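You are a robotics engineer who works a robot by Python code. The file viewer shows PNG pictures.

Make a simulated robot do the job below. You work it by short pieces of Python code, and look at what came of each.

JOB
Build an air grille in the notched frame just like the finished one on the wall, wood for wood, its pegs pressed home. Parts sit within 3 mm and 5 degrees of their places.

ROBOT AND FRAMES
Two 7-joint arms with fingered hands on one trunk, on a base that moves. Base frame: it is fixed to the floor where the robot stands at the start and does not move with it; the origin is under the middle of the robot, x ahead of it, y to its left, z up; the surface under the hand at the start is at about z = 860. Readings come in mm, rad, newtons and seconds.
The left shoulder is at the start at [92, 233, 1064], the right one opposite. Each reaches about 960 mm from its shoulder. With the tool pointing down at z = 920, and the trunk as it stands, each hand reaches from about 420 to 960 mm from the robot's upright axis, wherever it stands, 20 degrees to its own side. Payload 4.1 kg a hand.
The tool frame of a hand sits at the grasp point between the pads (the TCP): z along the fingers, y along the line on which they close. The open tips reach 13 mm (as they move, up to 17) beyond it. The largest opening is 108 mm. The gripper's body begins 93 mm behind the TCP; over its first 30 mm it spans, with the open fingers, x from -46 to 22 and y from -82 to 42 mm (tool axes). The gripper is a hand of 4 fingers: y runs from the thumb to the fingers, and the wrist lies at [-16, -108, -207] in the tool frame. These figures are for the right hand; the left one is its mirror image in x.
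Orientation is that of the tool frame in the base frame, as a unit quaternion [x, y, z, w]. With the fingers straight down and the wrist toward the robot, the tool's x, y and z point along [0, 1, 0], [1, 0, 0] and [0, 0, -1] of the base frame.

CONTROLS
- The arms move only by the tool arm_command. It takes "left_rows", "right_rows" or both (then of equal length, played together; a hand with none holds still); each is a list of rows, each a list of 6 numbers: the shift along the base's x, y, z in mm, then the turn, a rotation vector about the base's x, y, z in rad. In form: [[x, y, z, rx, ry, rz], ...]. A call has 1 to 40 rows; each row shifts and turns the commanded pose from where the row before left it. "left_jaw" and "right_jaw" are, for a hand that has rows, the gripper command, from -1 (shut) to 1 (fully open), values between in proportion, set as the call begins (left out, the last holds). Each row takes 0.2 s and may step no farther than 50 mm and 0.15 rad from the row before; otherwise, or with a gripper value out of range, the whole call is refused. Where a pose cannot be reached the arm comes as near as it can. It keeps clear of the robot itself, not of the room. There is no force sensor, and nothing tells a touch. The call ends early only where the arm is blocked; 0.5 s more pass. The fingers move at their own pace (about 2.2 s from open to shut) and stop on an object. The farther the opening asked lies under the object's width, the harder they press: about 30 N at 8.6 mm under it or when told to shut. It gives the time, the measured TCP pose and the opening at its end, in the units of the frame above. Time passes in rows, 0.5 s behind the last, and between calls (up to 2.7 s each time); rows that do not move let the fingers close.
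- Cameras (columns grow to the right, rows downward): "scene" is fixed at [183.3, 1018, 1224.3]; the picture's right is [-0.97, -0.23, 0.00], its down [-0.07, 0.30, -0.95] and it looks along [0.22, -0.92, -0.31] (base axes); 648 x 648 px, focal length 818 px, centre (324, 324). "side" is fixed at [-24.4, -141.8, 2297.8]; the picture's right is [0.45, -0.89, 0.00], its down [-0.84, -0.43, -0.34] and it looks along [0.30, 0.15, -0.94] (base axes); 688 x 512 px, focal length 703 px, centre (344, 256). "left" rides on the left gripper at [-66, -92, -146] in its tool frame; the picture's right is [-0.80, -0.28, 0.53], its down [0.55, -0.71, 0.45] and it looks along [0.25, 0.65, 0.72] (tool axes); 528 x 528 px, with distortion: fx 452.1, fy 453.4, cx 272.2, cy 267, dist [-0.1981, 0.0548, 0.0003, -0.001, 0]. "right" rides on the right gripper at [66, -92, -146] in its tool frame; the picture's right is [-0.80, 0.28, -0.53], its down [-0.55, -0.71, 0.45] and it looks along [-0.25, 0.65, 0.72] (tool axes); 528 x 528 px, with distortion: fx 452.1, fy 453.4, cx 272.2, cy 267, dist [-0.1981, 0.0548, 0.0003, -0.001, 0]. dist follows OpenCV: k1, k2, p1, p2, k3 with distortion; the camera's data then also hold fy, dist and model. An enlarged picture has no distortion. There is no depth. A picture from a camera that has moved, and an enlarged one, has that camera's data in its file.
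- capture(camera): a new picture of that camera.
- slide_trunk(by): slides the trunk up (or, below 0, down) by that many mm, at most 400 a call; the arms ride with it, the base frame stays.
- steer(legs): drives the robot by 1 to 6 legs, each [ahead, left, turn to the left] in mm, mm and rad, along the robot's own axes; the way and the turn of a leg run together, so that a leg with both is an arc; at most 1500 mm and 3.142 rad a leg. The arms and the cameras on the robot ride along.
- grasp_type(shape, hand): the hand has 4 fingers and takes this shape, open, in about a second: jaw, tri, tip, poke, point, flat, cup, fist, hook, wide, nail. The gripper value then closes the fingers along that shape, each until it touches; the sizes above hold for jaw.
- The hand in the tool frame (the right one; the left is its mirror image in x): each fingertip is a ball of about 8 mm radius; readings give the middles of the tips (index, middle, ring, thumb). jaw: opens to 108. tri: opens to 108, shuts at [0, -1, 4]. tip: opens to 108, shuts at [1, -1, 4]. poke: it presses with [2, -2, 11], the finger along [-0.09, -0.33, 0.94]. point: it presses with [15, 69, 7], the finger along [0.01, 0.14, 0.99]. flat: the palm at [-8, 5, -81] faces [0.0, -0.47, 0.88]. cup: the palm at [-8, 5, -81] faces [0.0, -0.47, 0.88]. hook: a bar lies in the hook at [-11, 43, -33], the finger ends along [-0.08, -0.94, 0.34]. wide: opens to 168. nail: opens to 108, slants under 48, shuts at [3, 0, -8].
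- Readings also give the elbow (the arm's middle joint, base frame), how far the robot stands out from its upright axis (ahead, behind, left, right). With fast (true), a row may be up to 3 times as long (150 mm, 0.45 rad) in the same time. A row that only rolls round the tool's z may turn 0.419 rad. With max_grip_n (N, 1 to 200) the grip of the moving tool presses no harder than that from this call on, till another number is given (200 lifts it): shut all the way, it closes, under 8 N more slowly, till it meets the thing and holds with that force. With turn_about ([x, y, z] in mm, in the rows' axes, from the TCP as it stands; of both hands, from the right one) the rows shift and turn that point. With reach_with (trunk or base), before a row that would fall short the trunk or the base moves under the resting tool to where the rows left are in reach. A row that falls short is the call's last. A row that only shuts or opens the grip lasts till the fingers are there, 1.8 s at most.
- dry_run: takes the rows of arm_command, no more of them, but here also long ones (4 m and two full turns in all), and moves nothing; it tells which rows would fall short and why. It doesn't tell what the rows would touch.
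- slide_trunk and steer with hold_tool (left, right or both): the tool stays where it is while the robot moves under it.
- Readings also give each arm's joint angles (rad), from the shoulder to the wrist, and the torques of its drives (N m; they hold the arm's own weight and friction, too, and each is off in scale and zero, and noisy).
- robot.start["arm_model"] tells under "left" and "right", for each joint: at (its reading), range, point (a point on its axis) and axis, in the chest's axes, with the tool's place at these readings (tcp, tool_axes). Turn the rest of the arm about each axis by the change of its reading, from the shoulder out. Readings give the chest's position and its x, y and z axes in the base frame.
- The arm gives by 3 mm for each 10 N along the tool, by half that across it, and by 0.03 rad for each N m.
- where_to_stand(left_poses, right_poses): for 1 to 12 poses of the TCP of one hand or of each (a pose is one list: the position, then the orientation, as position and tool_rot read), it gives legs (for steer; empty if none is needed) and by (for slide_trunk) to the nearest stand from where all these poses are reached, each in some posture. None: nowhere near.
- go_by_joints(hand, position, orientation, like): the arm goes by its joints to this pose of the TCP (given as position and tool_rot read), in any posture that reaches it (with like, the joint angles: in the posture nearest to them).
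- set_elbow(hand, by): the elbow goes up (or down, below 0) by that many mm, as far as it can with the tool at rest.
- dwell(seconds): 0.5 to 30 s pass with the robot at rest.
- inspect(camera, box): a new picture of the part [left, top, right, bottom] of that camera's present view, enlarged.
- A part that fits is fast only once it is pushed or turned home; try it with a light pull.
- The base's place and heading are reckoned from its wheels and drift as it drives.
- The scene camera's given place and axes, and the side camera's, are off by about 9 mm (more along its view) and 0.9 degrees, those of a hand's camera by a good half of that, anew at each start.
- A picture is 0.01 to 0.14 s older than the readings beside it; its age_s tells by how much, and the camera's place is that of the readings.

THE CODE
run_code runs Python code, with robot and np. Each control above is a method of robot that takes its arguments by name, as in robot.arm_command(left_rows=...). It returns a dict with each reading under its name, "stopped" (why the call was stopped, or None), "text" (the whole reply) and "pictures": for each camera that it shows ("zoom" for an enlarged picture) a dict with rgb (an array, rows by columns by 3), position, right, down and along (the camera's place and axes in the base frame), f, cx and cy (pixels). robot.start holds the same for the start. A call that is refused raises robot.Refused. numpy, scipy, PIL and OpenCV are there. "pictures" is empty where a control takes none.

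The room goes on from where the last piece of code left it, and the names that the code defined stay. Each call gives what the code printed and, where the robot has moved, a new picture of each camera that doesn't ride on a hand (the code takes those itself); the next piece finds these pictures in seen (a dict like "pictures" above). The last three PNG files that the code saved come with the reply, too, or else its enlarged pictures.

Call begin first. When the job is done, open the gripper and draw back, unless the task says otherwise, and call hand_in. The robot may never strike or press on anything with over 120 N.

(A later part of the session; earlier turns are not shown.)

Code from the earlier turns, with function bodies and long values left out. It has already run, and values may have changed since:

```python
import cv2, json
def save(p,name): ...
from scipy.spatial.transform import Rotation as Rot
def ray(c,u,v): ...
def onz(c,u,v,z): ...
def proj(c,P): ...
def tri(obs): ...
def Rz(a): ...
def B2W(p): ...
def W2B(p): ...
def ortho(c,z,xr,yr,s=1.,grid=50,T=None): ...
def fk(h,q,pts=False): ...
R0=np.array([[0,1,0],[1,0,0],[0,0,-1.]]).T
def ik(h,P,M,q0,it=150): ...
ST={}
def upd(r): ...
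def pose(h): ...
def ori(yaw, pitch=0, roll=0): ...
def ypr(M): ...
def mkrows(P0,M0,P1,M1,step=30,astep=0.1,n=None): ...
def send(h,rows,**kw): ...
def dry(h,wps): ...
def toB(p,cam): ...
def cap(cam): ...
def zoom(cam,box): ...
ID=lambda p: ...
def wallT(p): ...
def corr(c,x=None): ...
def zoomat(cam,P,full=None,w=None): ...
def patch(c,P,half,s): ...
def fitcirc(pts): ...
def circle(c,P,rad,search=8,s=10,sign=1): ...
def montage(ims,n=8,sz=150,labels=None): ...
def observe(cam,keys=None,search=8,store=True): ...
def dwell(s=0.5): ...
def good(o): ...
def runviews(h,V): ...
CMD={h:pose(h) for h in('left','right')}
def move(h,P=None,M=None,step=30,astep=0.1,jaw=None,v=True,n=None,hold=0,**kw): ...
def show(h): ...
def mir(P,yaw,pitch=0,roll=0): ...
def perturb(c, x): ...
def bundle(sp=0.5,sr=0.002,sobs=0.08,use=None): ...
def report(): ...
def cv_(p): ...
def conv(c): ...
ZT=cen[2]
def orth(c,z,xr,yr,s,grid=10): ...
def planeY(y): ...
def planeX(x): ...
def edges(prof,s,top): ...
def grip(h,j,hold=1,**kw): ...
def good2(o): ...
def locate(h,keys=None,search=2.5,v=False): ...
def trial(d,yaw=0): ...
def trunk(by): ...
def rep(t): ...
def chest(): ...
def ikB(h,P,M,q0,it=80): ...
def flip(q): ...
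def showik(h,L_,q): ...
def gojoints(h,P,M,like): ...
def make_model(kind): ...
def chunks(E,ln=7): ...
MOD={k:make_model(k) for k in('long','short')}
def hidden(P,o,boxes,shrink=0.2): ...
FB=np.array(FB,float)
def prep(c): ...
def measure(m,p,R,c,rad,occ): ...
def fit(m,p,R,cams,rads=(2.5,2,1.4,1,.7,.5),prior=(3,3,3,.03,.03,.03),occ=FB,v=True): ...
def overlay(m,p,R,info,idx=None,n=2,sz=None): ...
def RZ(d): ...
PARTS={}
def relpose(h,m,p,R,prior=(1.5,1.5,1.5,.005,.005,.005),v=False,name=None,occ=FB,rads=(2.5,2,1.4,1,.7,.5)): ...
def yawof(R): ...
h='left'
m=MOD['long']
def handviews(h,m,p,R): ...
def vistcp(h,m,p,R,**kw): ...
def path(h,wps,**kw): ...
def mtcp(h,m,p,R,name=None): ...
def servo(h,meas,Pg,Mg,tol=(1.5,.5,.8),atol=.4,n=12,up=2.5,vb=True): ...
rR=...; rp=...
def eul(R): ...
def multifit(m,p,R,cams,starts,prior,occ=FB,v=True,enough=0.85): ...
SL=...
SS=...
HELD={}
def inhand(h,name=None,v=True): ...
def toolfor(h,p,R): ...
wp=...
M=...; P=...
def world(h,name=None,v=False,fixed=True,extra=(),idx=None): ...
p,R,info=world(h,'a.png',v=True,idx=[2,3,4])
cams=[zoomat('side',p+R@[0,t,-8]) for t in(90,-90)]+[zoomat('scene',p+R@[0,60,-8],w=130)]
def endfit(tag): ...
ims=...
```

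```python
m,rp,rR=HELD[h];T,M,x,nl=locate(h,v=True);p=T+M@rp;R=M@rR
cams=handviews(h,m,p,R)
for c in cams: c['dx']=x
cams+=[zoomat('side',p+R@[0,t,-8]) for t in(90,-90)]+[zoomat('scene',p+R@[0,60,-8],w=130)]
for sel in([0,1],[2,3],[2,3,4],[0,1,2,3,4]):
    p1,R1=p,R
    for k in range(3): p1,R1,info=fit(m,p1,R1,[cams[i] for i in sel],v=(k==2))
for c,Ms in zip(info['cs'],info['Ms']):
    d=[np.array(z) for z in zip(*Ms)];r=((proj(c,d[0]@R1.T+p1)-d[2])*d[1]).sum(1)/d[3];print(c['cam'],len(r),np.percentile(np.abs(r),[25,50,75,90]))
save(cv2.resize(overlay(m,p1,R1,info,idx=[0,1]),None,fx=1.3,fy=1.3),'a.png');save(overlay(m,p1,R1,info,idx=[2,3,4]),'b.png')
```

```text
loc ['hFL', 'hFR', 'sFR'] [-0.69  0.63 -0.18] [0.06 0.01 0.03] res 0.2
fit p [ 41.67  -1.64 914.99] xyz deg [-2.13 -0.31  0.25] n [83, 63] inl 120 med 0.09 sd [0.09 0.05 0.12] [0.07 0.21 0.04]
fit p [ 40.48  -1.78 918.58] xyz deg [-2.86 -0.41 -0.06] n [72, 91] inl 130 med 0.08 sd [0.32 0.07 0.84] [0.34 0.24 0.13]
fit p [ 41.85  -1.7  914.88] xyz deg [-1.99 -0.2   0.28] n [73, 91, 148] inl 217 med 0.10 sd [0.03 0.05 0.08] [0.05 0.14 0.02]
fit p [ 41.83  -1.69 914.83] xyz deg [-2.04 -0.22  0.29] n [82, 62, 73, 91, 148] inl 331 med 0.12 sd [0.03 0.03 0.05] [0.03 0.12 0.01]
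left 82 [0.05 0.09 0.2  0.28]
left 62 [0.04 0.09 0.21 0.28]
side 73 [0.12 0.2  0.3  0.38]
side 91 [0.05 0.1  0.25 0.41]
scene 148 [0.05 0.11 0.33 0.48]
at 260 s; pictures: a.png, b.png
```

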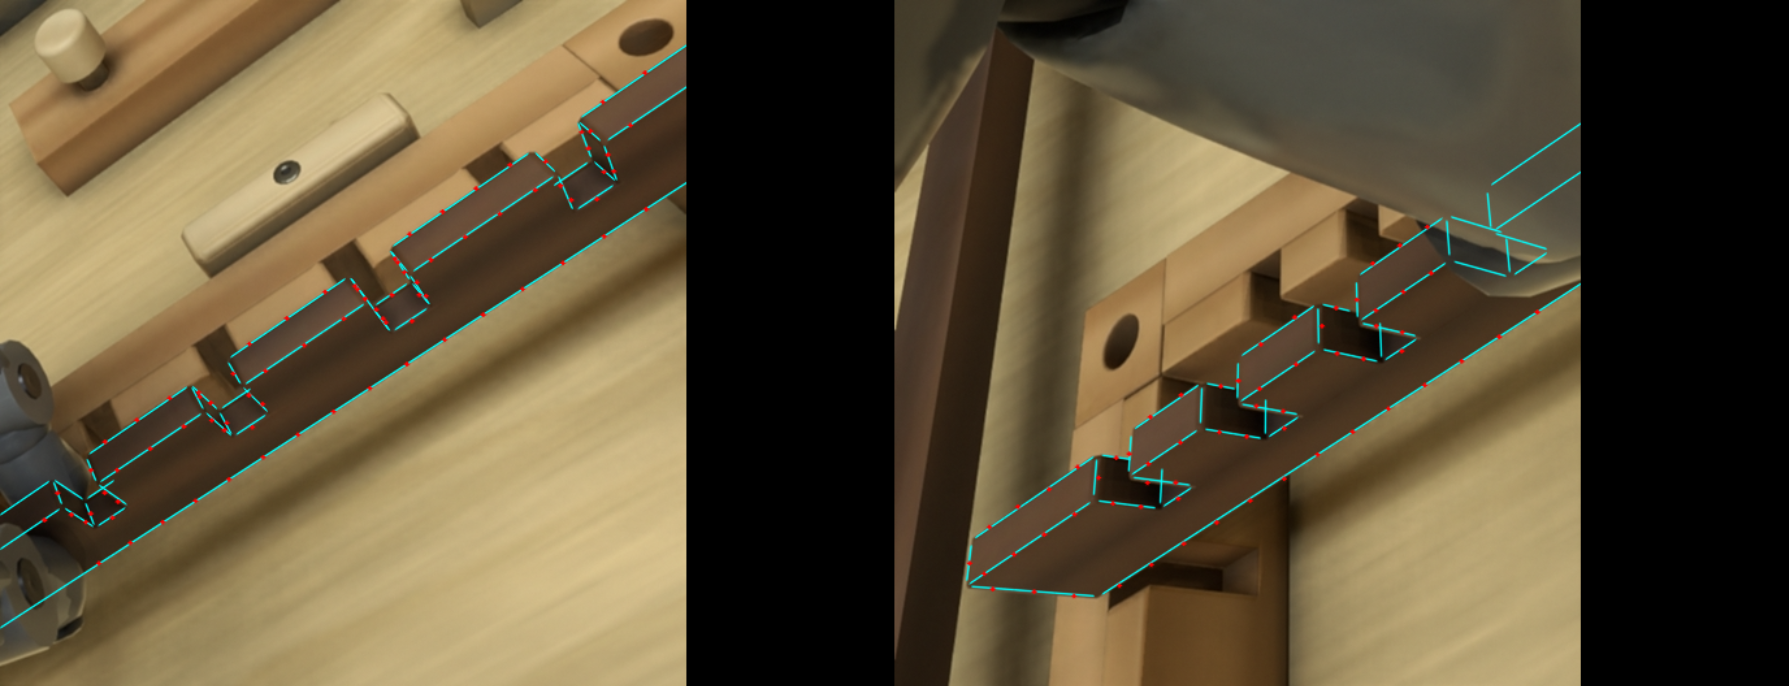

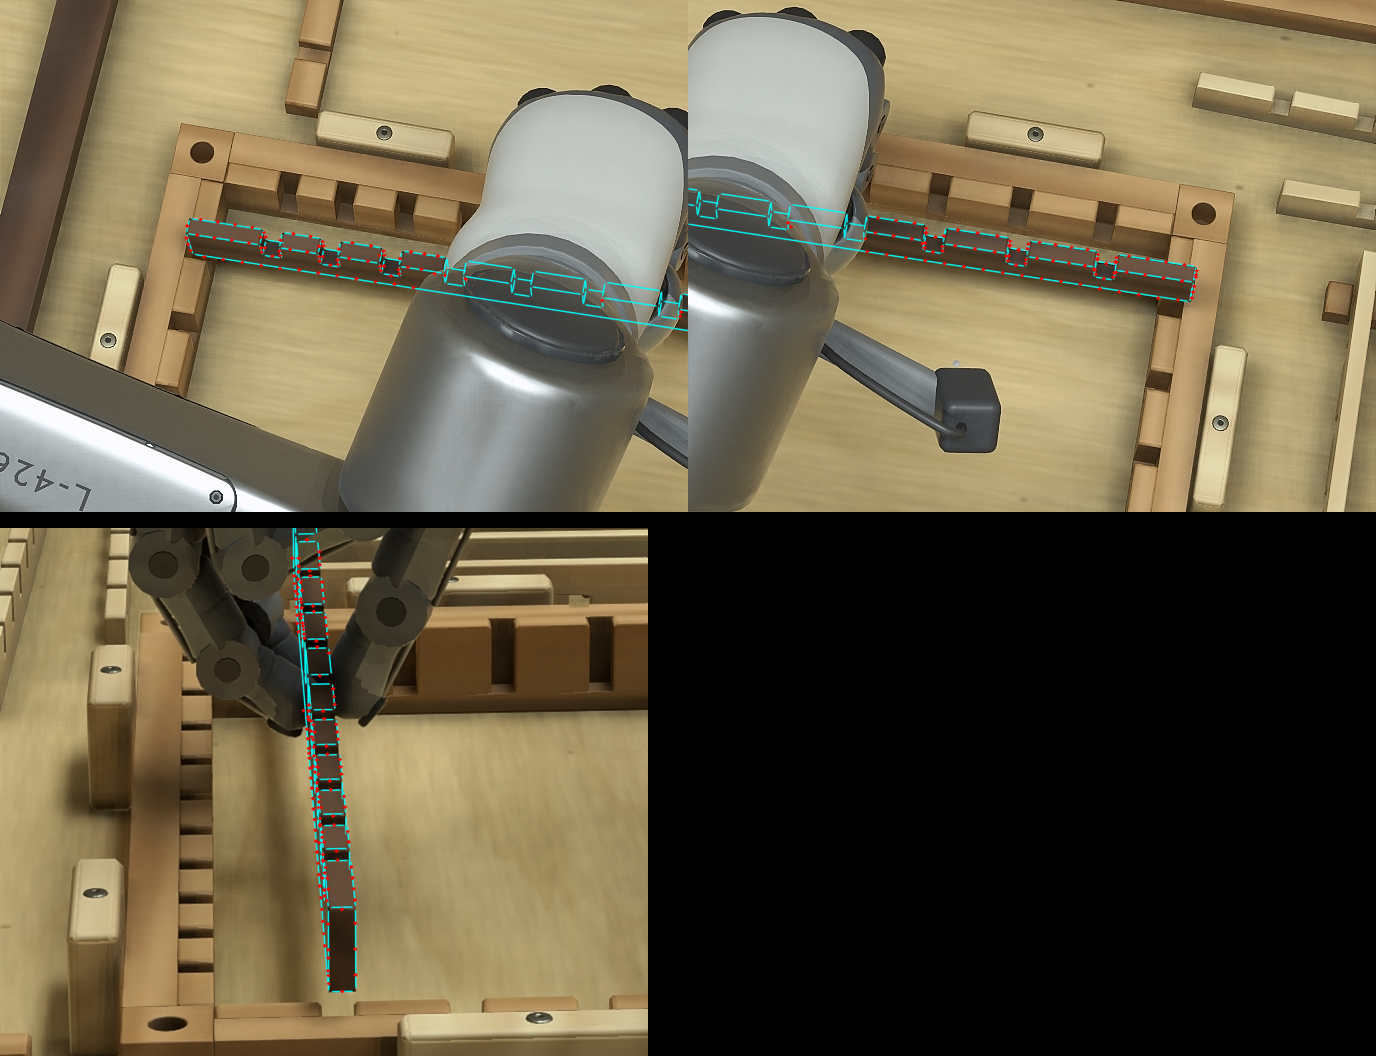

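```python
def multifit(m,p,R,cams,starts,prior,occ=FB,v=True,enough=0.85):
    best=None
    for d in starts:
        d=np.array(d,float);p1=p+R@d[:3];R1=R@Rot.from_euler('xyz',d[3:],degrees=True).as_matrix()
        o=fit(m,p1,R1,cams,prior=prior,occ=occ,v=False,rads=(3.5,2.5,2,1.4,1,.7,.5))
        if best is None or o[2]['inl']>best[2]['inl']: best=o
        if o[2]['inl']>enough*np.sum(o[2]['n']) and o[2]['inl']>30 and o[2].get('med',1)<.13: break
    for k in range(3):
        o=fit(m,best[0],best[1],cams,prior=prior,occ=occ,v=False,rads=(1.5,1,.7,.5))
        ch=np.abs(o[0]-best[0]).max()+100*np.abs(o[1]-best[1]).max();best=o
        if ch<.08: break
    p,R,info=best
    if v: print('fit p',p,'deg',eul(R),'n',info['n'],'inl',info['inl'],'med %.2f'%info.get('med',9),'sd',info['sd'][:3],np.degrees(info['sd'][3:]))
    return best
def ends(m,p,R,tgt):
    # rows: the two lower ends; columns: across, along, height over the frame's top
    if m is MOD['long']: E=np.array([[0,146,-20],[0,-146,-20.]]);o=[0,1,2]
    else: E=np.array([[76,0,-20],[-76,0,-20.]]);o=[1,0,2]
    return ((E@R.T+p)-(E*[1,1,0]+[tgt[0],tgt[1],ZT]))[:,o]
def state(h,tgt,name=None,tag='',**kw):
    p,R,info=world(h,name,**kw);m=HELD[h][0];e=ends(m,p,R,tgt)
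    print(tag,'across',e[:,0],'along %.2f'%e[:,1].mean(),'height',e[:,2],'deg',eul(R),'inl %d/%d'%(info['inl'],np.sum(info['n'])),'med %.2f'%info['med'],'lm',info['nl'],'cmd',CMD[h][0].round(1))
    return p,R,e
def aim(h,p,R,pg,Rg,gain=1.):
    # commanded pose that carries the held part from p,R toward pg,Rg
    w=Rot.from_matrix(Rg@R.T).as_rotvec()*gain;dR=Rot.from_rotvec(w).as_matrix();P,M=CMD[h]
    return p+gain*(np.array(pg)-p)+dR@(P-p),dR@M
I3=np.eye(3);tgt=(42,0)
T,M,x,nl=locate(h);HELD[h]=(m,M.T@(p1-T),M.T@R1)
P,M=aim(h,p1,R1,(42,0,ZT+25),I3);path(h,[(P,M,8)]);p,R,e=state(h,tgt)
P,M=aim(h,p,R,(42,0,ZT+22),I3,.8);path(h,[(P,M,5)]);p,R,e=state(h,tgt,'a.png',idx=[2,3,4])
```

```text
across [ 4.96 -4.06] along -0.84 height [1.58 8.99] deg [-1.45 -0.16 -1.76] inl 385/476 med 0.14 lm 3 cmd [ 41.9  -9.6 909.2]
 across [-0.29  1.49] along 0.41 height [2.78 1.58] deg [0.23 0.42 0.35] inl 318/445 med 0.13 lm 2 cmd [ 41.8  -9.3 906.4]
at 264 s; pictures: scene, side, a.png
```

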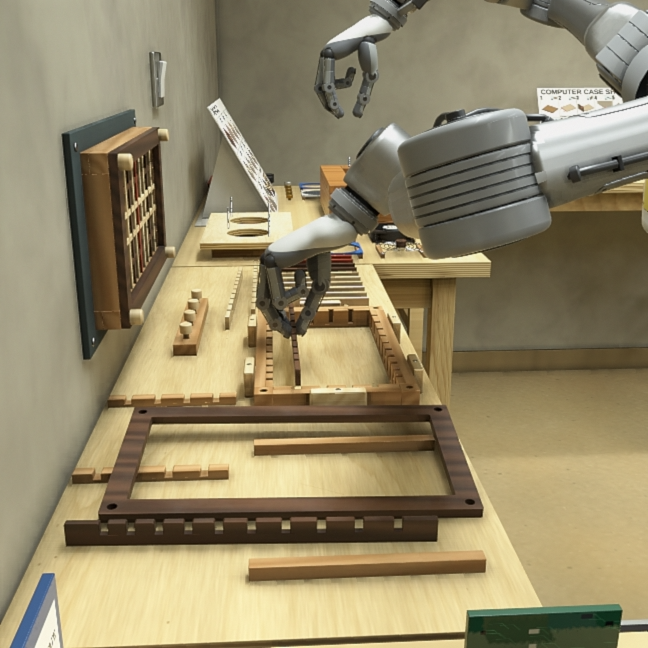

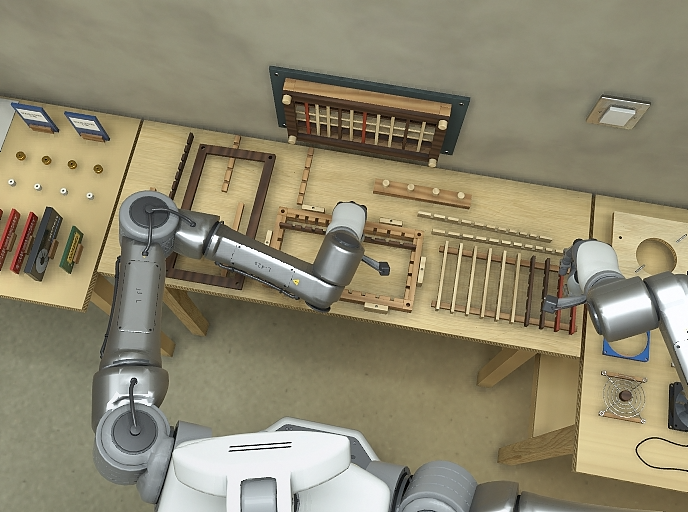

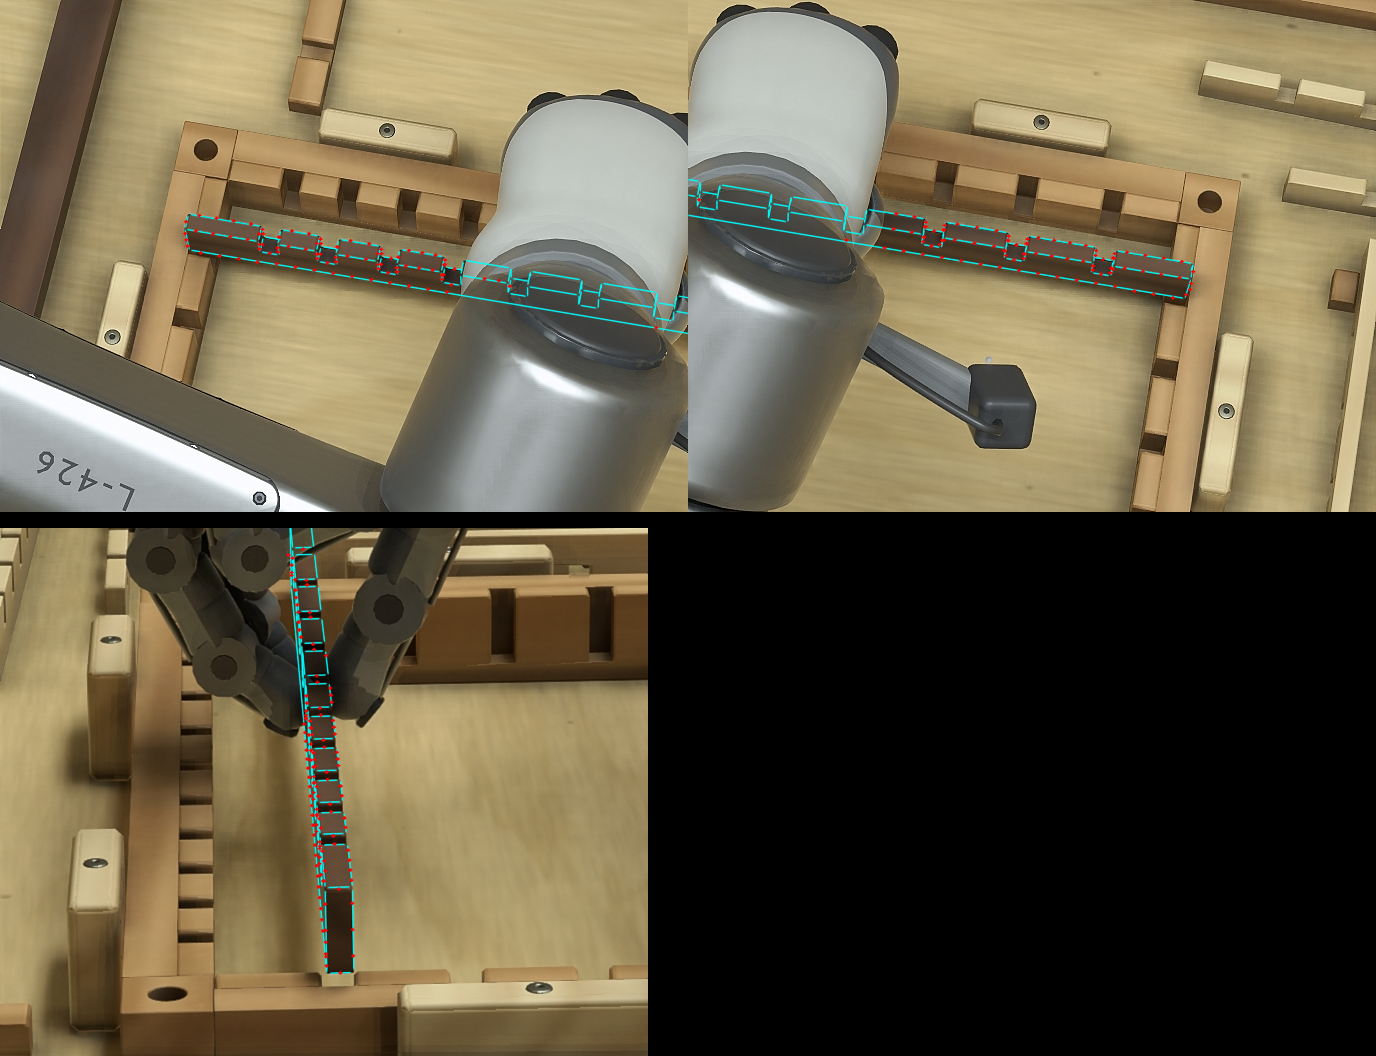

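```python
for i in range(5):
    P,M=aim(h,p,R,(42,0,ZT+21.5),I3,.6);path(h,[(P,M,3)]);p,R,e=state(h,tgt);print('      ',HELD[h][1],eul(R0@HELD[h][2]),ST[h+'_finger_gap'])
    if np.abs(e[:,0]).max()<.45 and abs(e[0,1])<.7: break
```

```text
across [-0.11  1.49] along -0.89 height [1.71 0.43] deg [0.25 0.1  0.31] inl 317/445 med 0.13 lm 2 cmd [ 41.3  -9.5 906. ]
       [10.27  0.31 -0.96] [-2.57  3.64 -0.17] 2.2
 across [ 0.16 -0.47] along -0.38 height [4.7 0.2] deg [ 0.88 -0.46 -0.13] inl 326/441 med 0.12 lm 2 cmd [ 40.8  -8.9 906.3]
       [ 8.69  0.63 -2.61] [-1.94  3.19 -0.81] 2.2
 across [ 0.14 -0.49] along 0.49 height [1.27 1.4 ] deg [-0.03 -0.3  -0.12] inl 335/446 med 0.12 lm 2 cmd [ 41.   -8.5 905.8]
       [ 8.78 -1.04 -2.64] [-1.88  3.31 -0.84] 2.2
 across [-0.55  0.1 ] along -0.47 height [0.81 2.01] deg [-0.24  0.06  0.13] inl 312/451 med 0.17 lm 2 cmd [ 41.2  -8.8 905.9]
       [ 9.86 -0.65 -1.65] [-2.25  3.14 -0.44] 2.2
 across [-0.66  1.11] along -0.04 height [0.61 0.28] deg [0.06 0.05 0.35] inl 328/443 med 0.13 lm 2 cmd [ 41.3  -8.6 905.9]
       [ 8.87  0.93 -2.12] [-2.02  3.13 -0.19] 2.2
at 269 s; pictures: scene, side, 1229_zoom.png, 1231_zoom.png, 1233_zoom.png
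```

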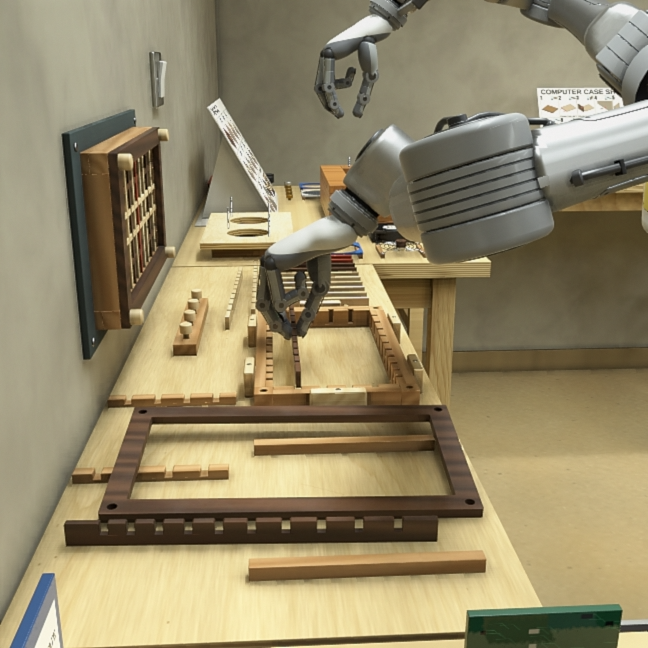

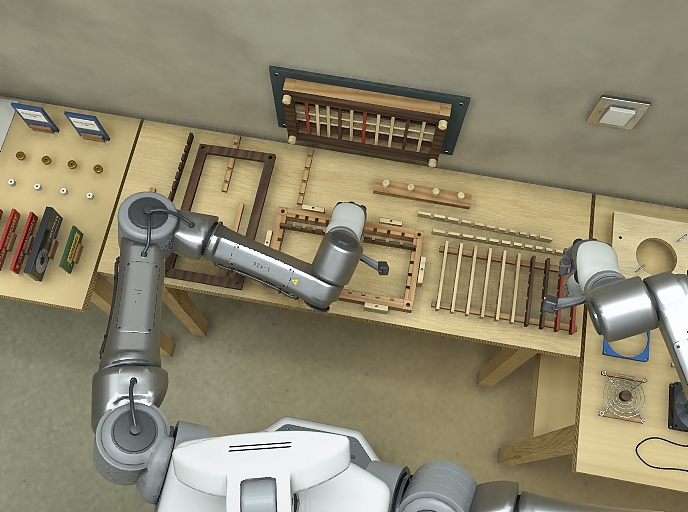

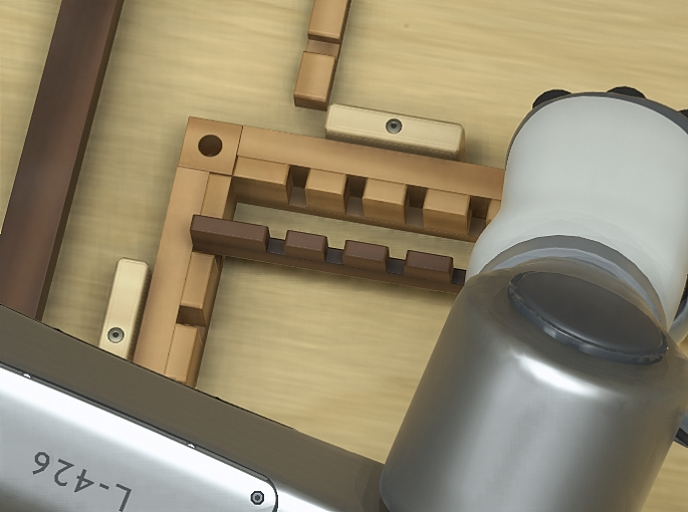

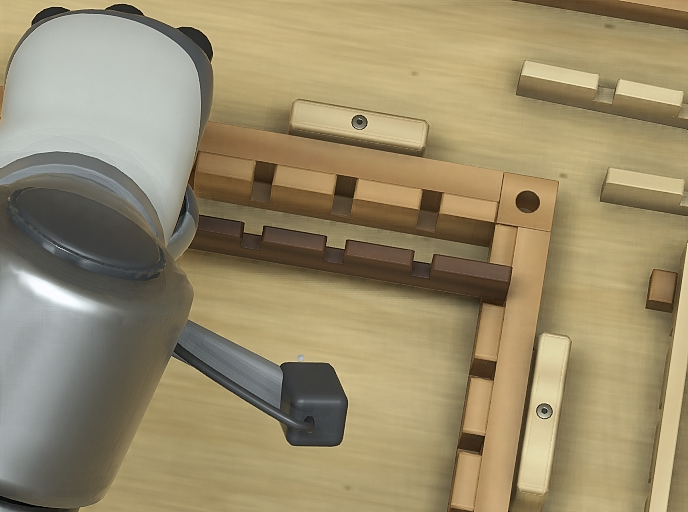

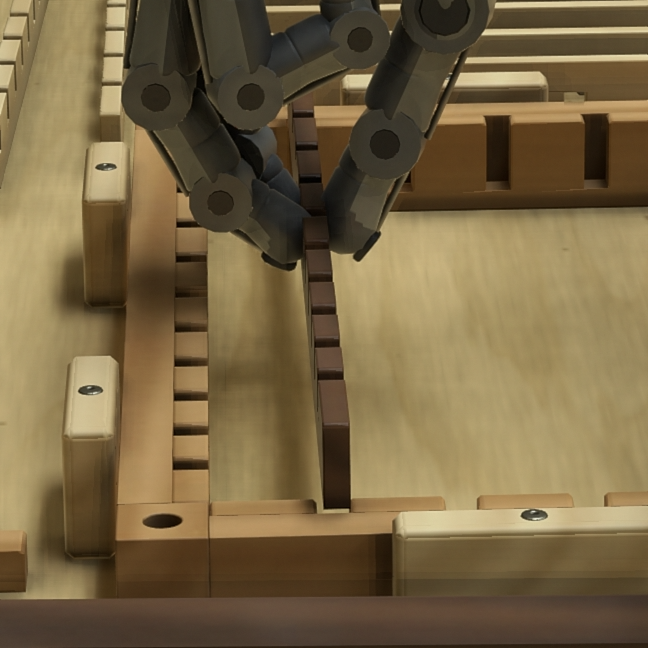

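```python
def wiggle(h,m,dz,amp=.6,n=8,along=0.,P=None,M=None):
    P=CMD[h][0] if P is None else P;M=CMD[h][1] if M is None else M
    ac=np.array([1.,0,0]) if m is MOD['long'] else np.array([0,1.,0]);al=np.array([0,1.,0]) if m is MOD['long'] else np.array([1.,0,0])
    w=[]
    for i in range(1,n+1):
        s=np.sin(i*np.pi/2) if i<n else 0;c=np.sin(i*np.pi/4) if i<n else 0
        w.append((P+ac*amp*s+al*along*c+[0,0,dz*i/n],M,1))
    path(h,w)
P,M=aim(h,p,R,(42,0,p[2]),I3,.6)
wiggle(h,m,-4,P=P,M=M);p,R,e=state(h,tgt,'a.png',idx=[2,3,4]);print('      ',HELD[h][1],eul(R0@HELD[h][2]),ST[h+'_finger_gap'])
```

```text
across [-0.36 -0.17] along -0.10 height [-1.5  -1.05] deg [-0.09 -1.14  0.04] inl 338/443 med 0.11 lm 3 cmd [ 41.1  -8.6 902. ]
       [ 7.56  0.01 -2.19] [-2.1   2.34 -0.18] 2.2
at 271 s; pictures: scene, side, a.png
```

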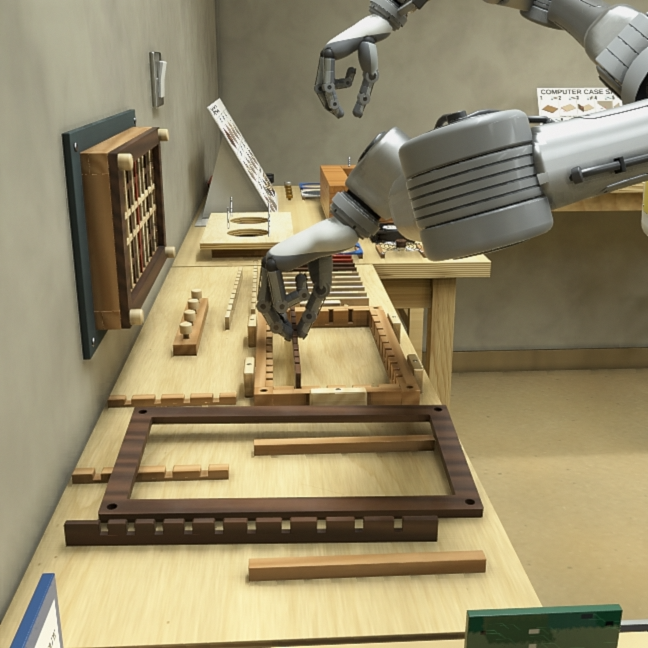

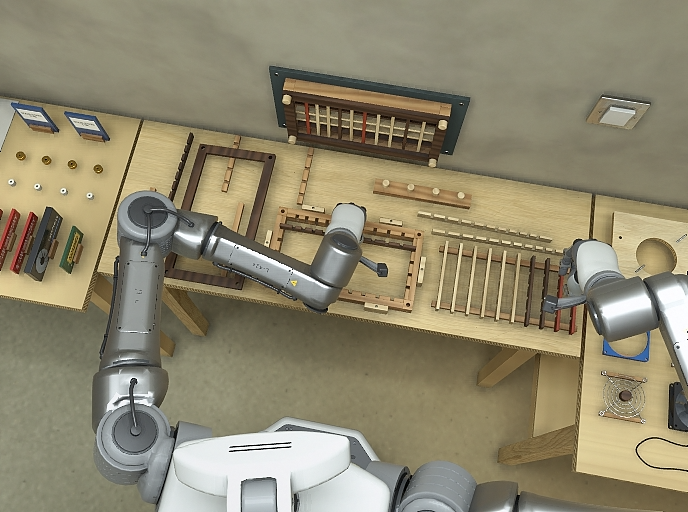

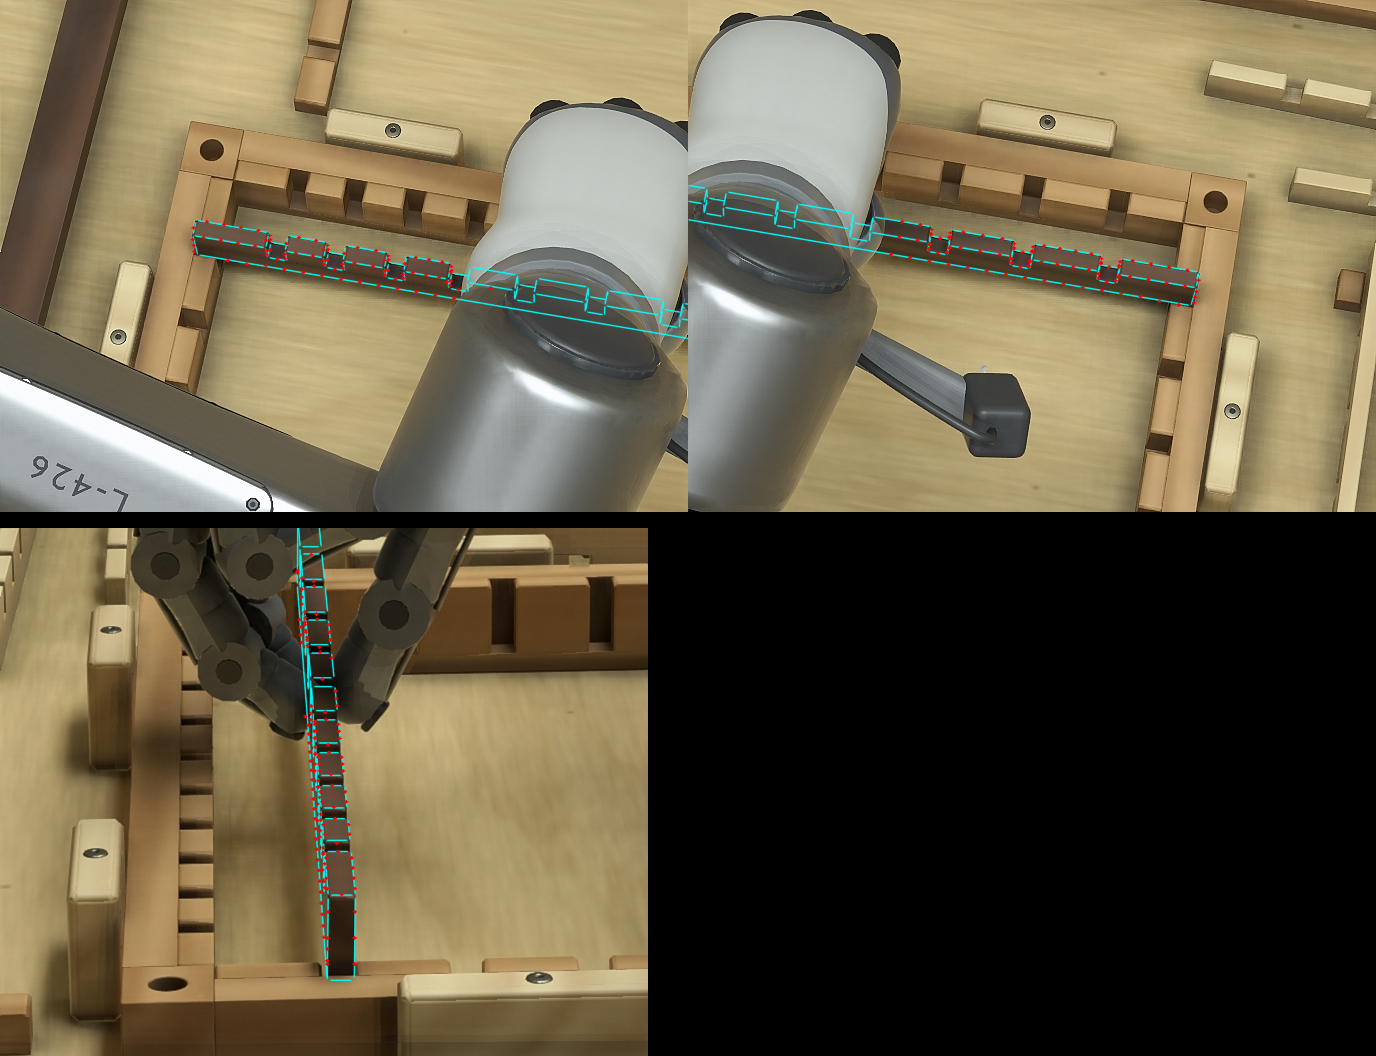

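```python
for dz in(-6,-7):
    path(h,[(CMD[h][0]+[0,0,dz],None,6)]);p,R,e=state(h,tgt,'a.png',idx=[2,3,4]);print('      ',HELD[h][1],eul(R0@HELD[h][2]),ST[h+'_finger_gap'])
```

```text
across [-0.22 -0.11] along 0.69 height [-7.15 -8.57] deg [ 0.28 -1.01  0.02] inl 338/436 med 0.11 lm 3 cmd [ 41.1  -8.6 896. ]
       [ 7.88  0.89 -2.67] [-1.76  2.46 -0.15] 2.7
 across [0.18 0.08] along 0.17 height [-15.81 -15.02] deg [-0.16 -0.11 -0.02] inl 335/445 med 0.14 lm 3 cmd [ 41.1  -8.6 889. ]
       [ 9.85  0.3  -2.16] [-2.36  3.22 -0.06] 2.7
at 275 s; pictures: scene, side, a.png
```

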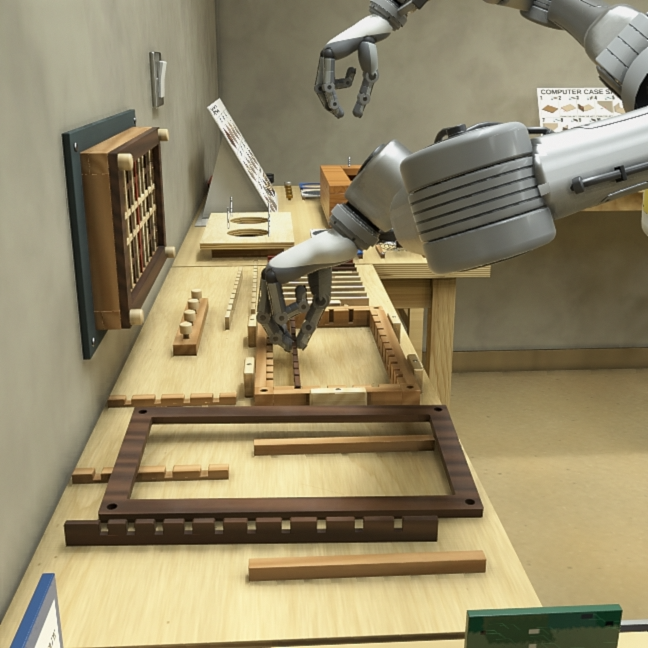

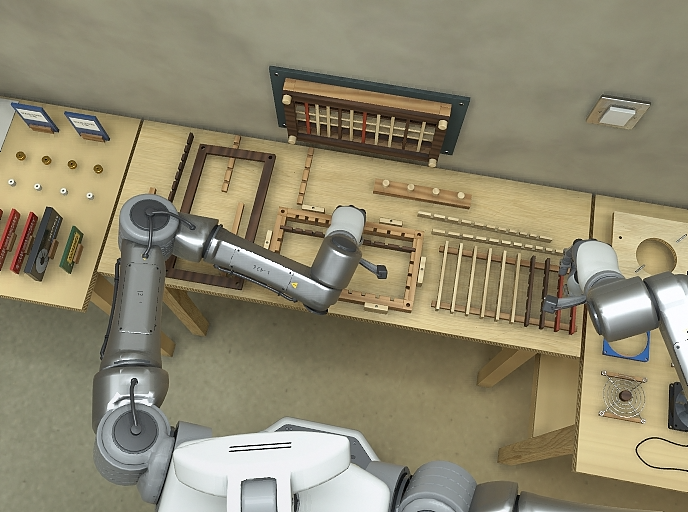

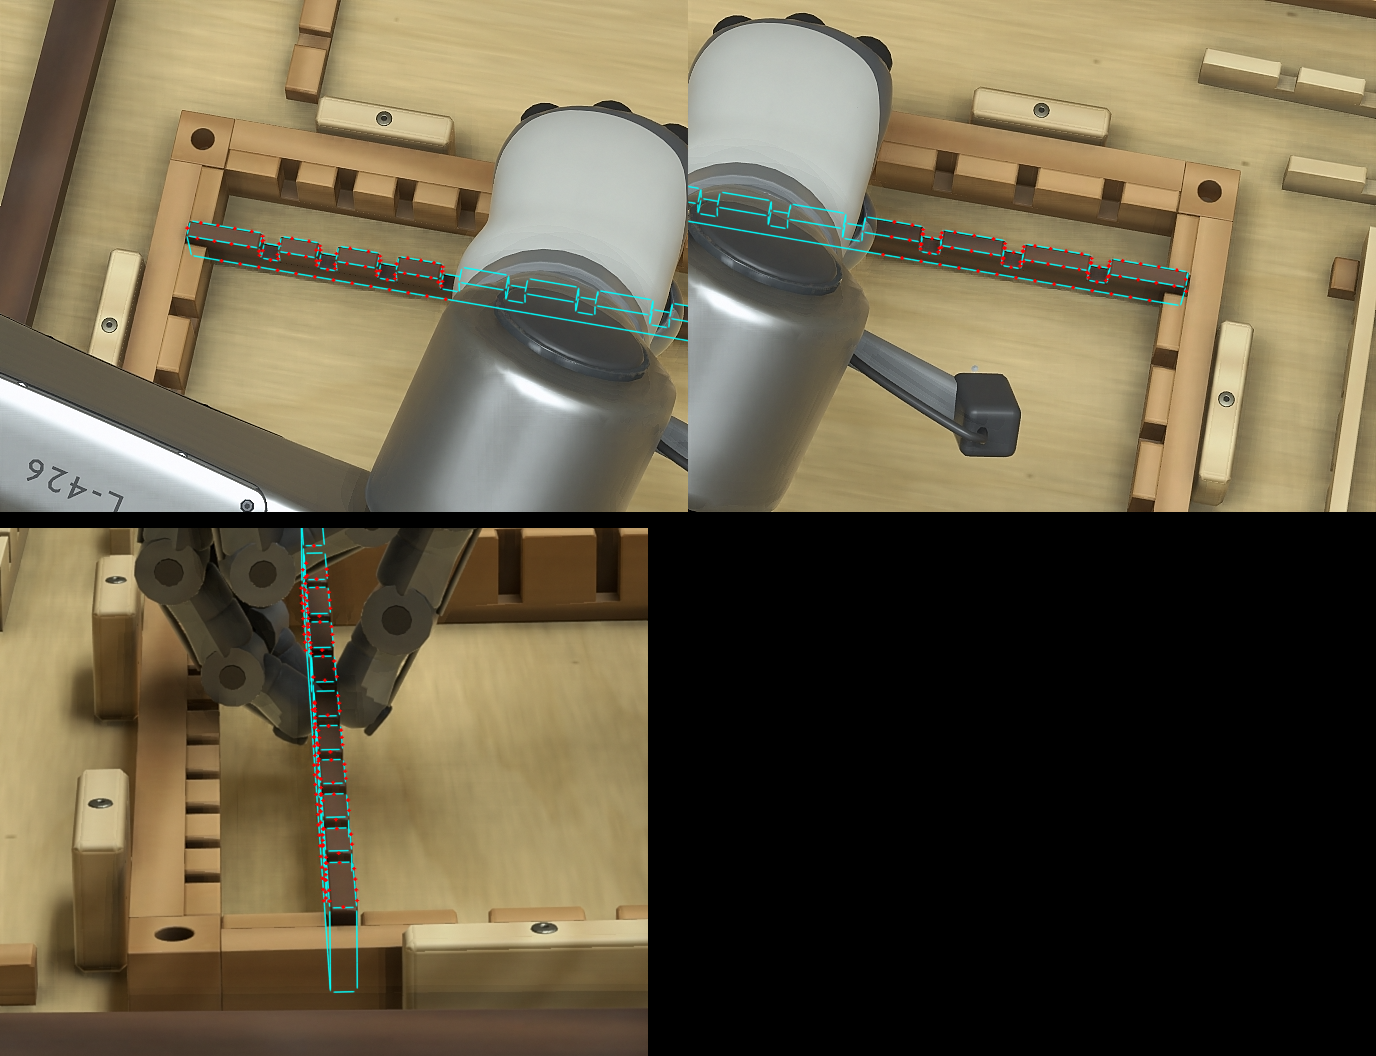

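```python
def fixedfit(m,p,R,name=None,prior=(1,1,2,.02,.02,.02),starts=None):
    if m is MOD['long']: cams=[zoomat('side',p+R@[0,t,-8]) for t in(90,-90)]+[zoomat('scene',p+R@[0,40,-8],w=140)]
    else: cams=[zoomat('side',p+R@[0,0,-8],w=130),zoomat('scene',p+R@[0,0,-8],w=180)]
    p,R,info=multifit(m,np.array(p,float),R,[c for c in cams if c],starts or [(0,0,0,0,0,0),(0,0,2,0,0,0),(0,0,4,0,0,0)],prior,enough=.7)
    if name: save(overlay(m,p,R,info),name)
    return p,R
path(h,[(CMD[h][0]+[0,0,-2],None,3)]);p,R,e=state(h,tgt)
print(grip(h,-0.78,hold=4),ST[h+'_fingertips'])
path(h,[(CMD[h][0]+[0,0,14],None,5),(CMD[h][0]+[0,0,90],None,4)])
move(h,(-30,380,1020),ori(-70))
PARTS['D2']=fixedfit(m,np.array([42,0,ZT]),I3,'a.png')
```

```text
across [ 0.32 -0.23] along 0.19 height [-18.25 -16.52] deg [-0.34  0.23 -0.11] inl 328/446 med 0.13 lm 3 cmd [ 41.1  -8.6 887. ]
10.4 [[-9.0, 11.5, 4.2], [8.6, 10.9, 2.5], [27.0, -4.0, -70.5], [0.4, -13.2, 2.9]]
left P [ -29.4  380.3 1020.6] err [0.6 0.3 0.6] ypr [-70.14  -0.07  -0.22] gap 11.3 q [ 1.25  1.72 -1.24  2.06  2.22 -0.91 -0.78] elb [-367.  605. 1297.]
fit p [ 42.03  -0.43 885.28] deg [0.1  0.16 0.  ] n [140, 141, 167] inl 358 med 0.09 sd [0.03 0.04 0.06] [0.05 0.12 0.02]
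at 284 s; pictures: scene, side, a.png
```

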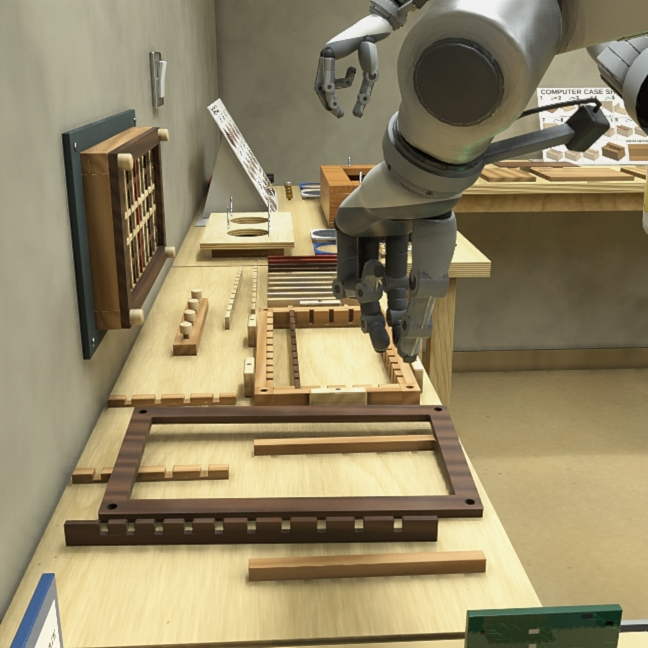

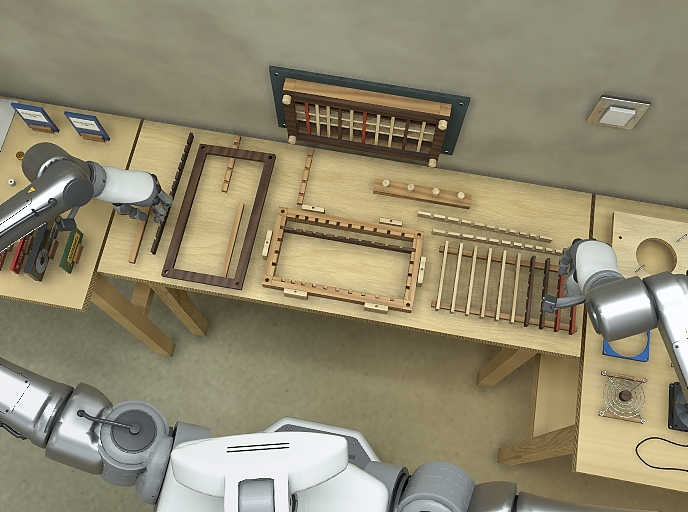

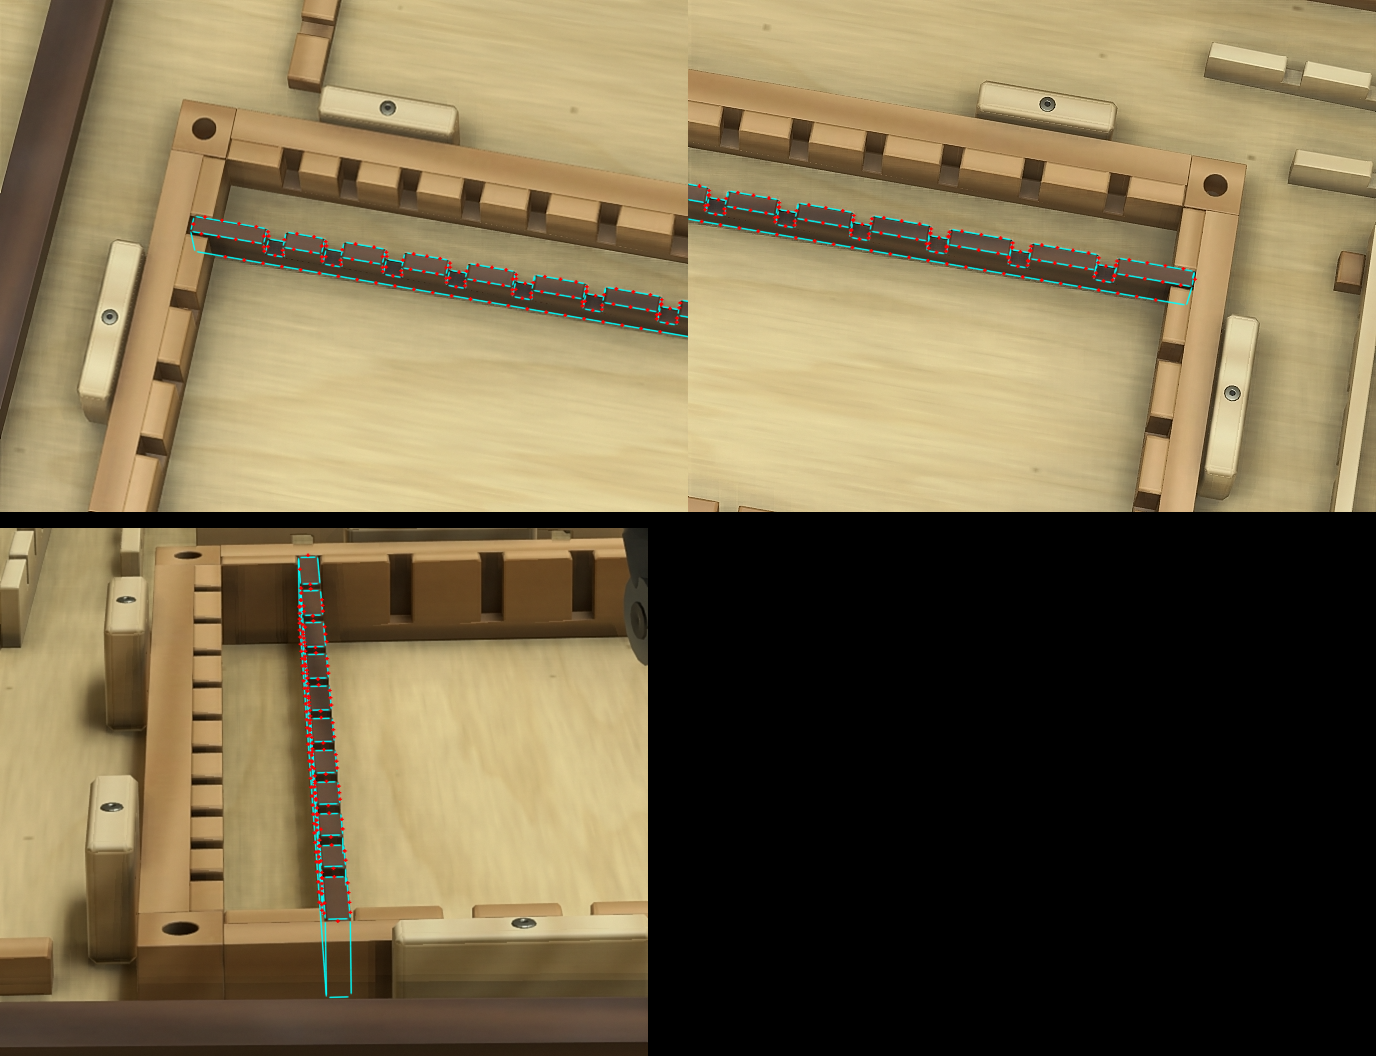

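```python
move('right',(-150,-520,1150),ori(0),v=False)
for nm,p,a in[('P1',(92.5,-320.5,879.4),180.2),('P2',(123.5,-284.5,879.4),178.2)]:
    p=np.array(p,float);R=RZ(a)
    cams=[zoomat('side',p+R@[0,t,-8],w=115) for t in(75,-75)]+[zoomat('scene',p)]
    p,R,info=multifit(MOD['long'],p,R,cams,[(0,0,0,0,0,0),(1.5,0,0,0,0,0),(-1.5,0,0,0,0,0)],(3,3,.3,.002,.003,.03));PARTS[nm]=(p,R)
    save(overlay(MOD['long'],p,R,info,idx=[0,1]),nm+'.png')
cs=[zoomat('side',(0,y,880),w=115) for y in(-270,-430)]+[zoomat('scene',(0,-350,880),w=125)]
for i in range(10):
    p=np.array([-.5,-210.5-31*i,885.4]);occ=np.concatenate([FB,[[[-76,p[1]+28,865],[76,p[1]+34,885.4]]]]) if i else FB
    p,R,info=multifit(MOD['short'],p,I3,cs,[(0,0,0,0,0,0),(0,0,2,0,0,0),(0,0,-2,0,0,0)],(2,2,2,.005,.005,.01),occ=occ,enough=.7);PARTS['S%d'%i]=(p,R)
save(overlay(MOD['short'],p,R,info,idx=[1,2]),'a.png')
```

```text
fit p [  98.02 -322.45  877.86] deg [   0.17    0.02 -179.91] n [152, 141, 54] inl 276 med 0.06 sd [0.04 0.04 0.08] [0.05 0.11 0.02]
fit p [ 128.38 -286.19  878.66] deg [ -0.02   0.11 178.12] n [154, 144, 87] inl 334 med 0.05 sd [0.03 0.03 0.07] [0.04 0.11 0.02]
fit p [   0.82 -210.52  883.57] deg [ 0.06 -0.22  0.01] n [86, 0, 44] inl 98 med 0.11 sd [0.12 0.04 0.06] [0.18 0.08 0.05]
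fit p [  -6.58 -241.3   885.62] deg [ 0.08  0.08 -0.06] n [87, 0, 26] inl 91 med 0.11 sd [0.27 0.05 0.08] [0.19 0.11 0.05]
fit p [  -0.51 -272.26  885.57] deg [0.32 0.01 0.02] n [91, 0, 20] inl 93 med 0.09 sd [0.16 0.05 0.09] [0.18 0.12 0.05]
fit p [   0.22 -303.54  883.55] deg [ 0.11 -0.24  0.04] n [95, 4, 39] inl 107 med 0.10 sd [0.11 0.04 0.09] [0.18 0.11 0.05]
fit p [   0.12 -334.53  883.56] deg [ 0.19 -0.28  0.07] n [93, 94, 40] inl 192 med 0.11 sd [0.09 0.04 0.08] [0.14 0.1  0.03]
fit p [  -0.6  -365.15  885.61] deg [ 0.3  -0.02  0.02] n [85, 95, 20] inl 190 med 0.07 sd [0.1  0.04 0.08] [0.14 0.1  0.04]
fit p [  -0.27 -396.41  885.31] deg [ 0.61 -0.07  0.01] n [8, 95, 17] inl 115 med 0.04 sd [0.1  0.05 0.08] [0.17 0.1  0.04]
fit p [   0.58 -427.84  883.38] deg [ 0.34 -0.03  0.04] n [0, 95, 42] inl 105 med 0.09 sd [0.1  0.05 0.07] [0.18 0.1  0.05]
fit p [  -0.27 -458.28  885.35] deg [ 0.32 -0.03  0.02] n [0, 95, 20] inl 101 med 0.06 sd [0.1  0.05 0.07] [0.18 0.1  0.05]
fit p [   0.42 -489.77  883.42] deg [ 0.11 -0.1   0.03] n [0, 93, 39] inl 111 med 0.08 sd [0.09 0.05 0.07] [0.18 0.09 0.05]
at 288 s; pictures: scene, side, P1.png, P2.png, a.png
```

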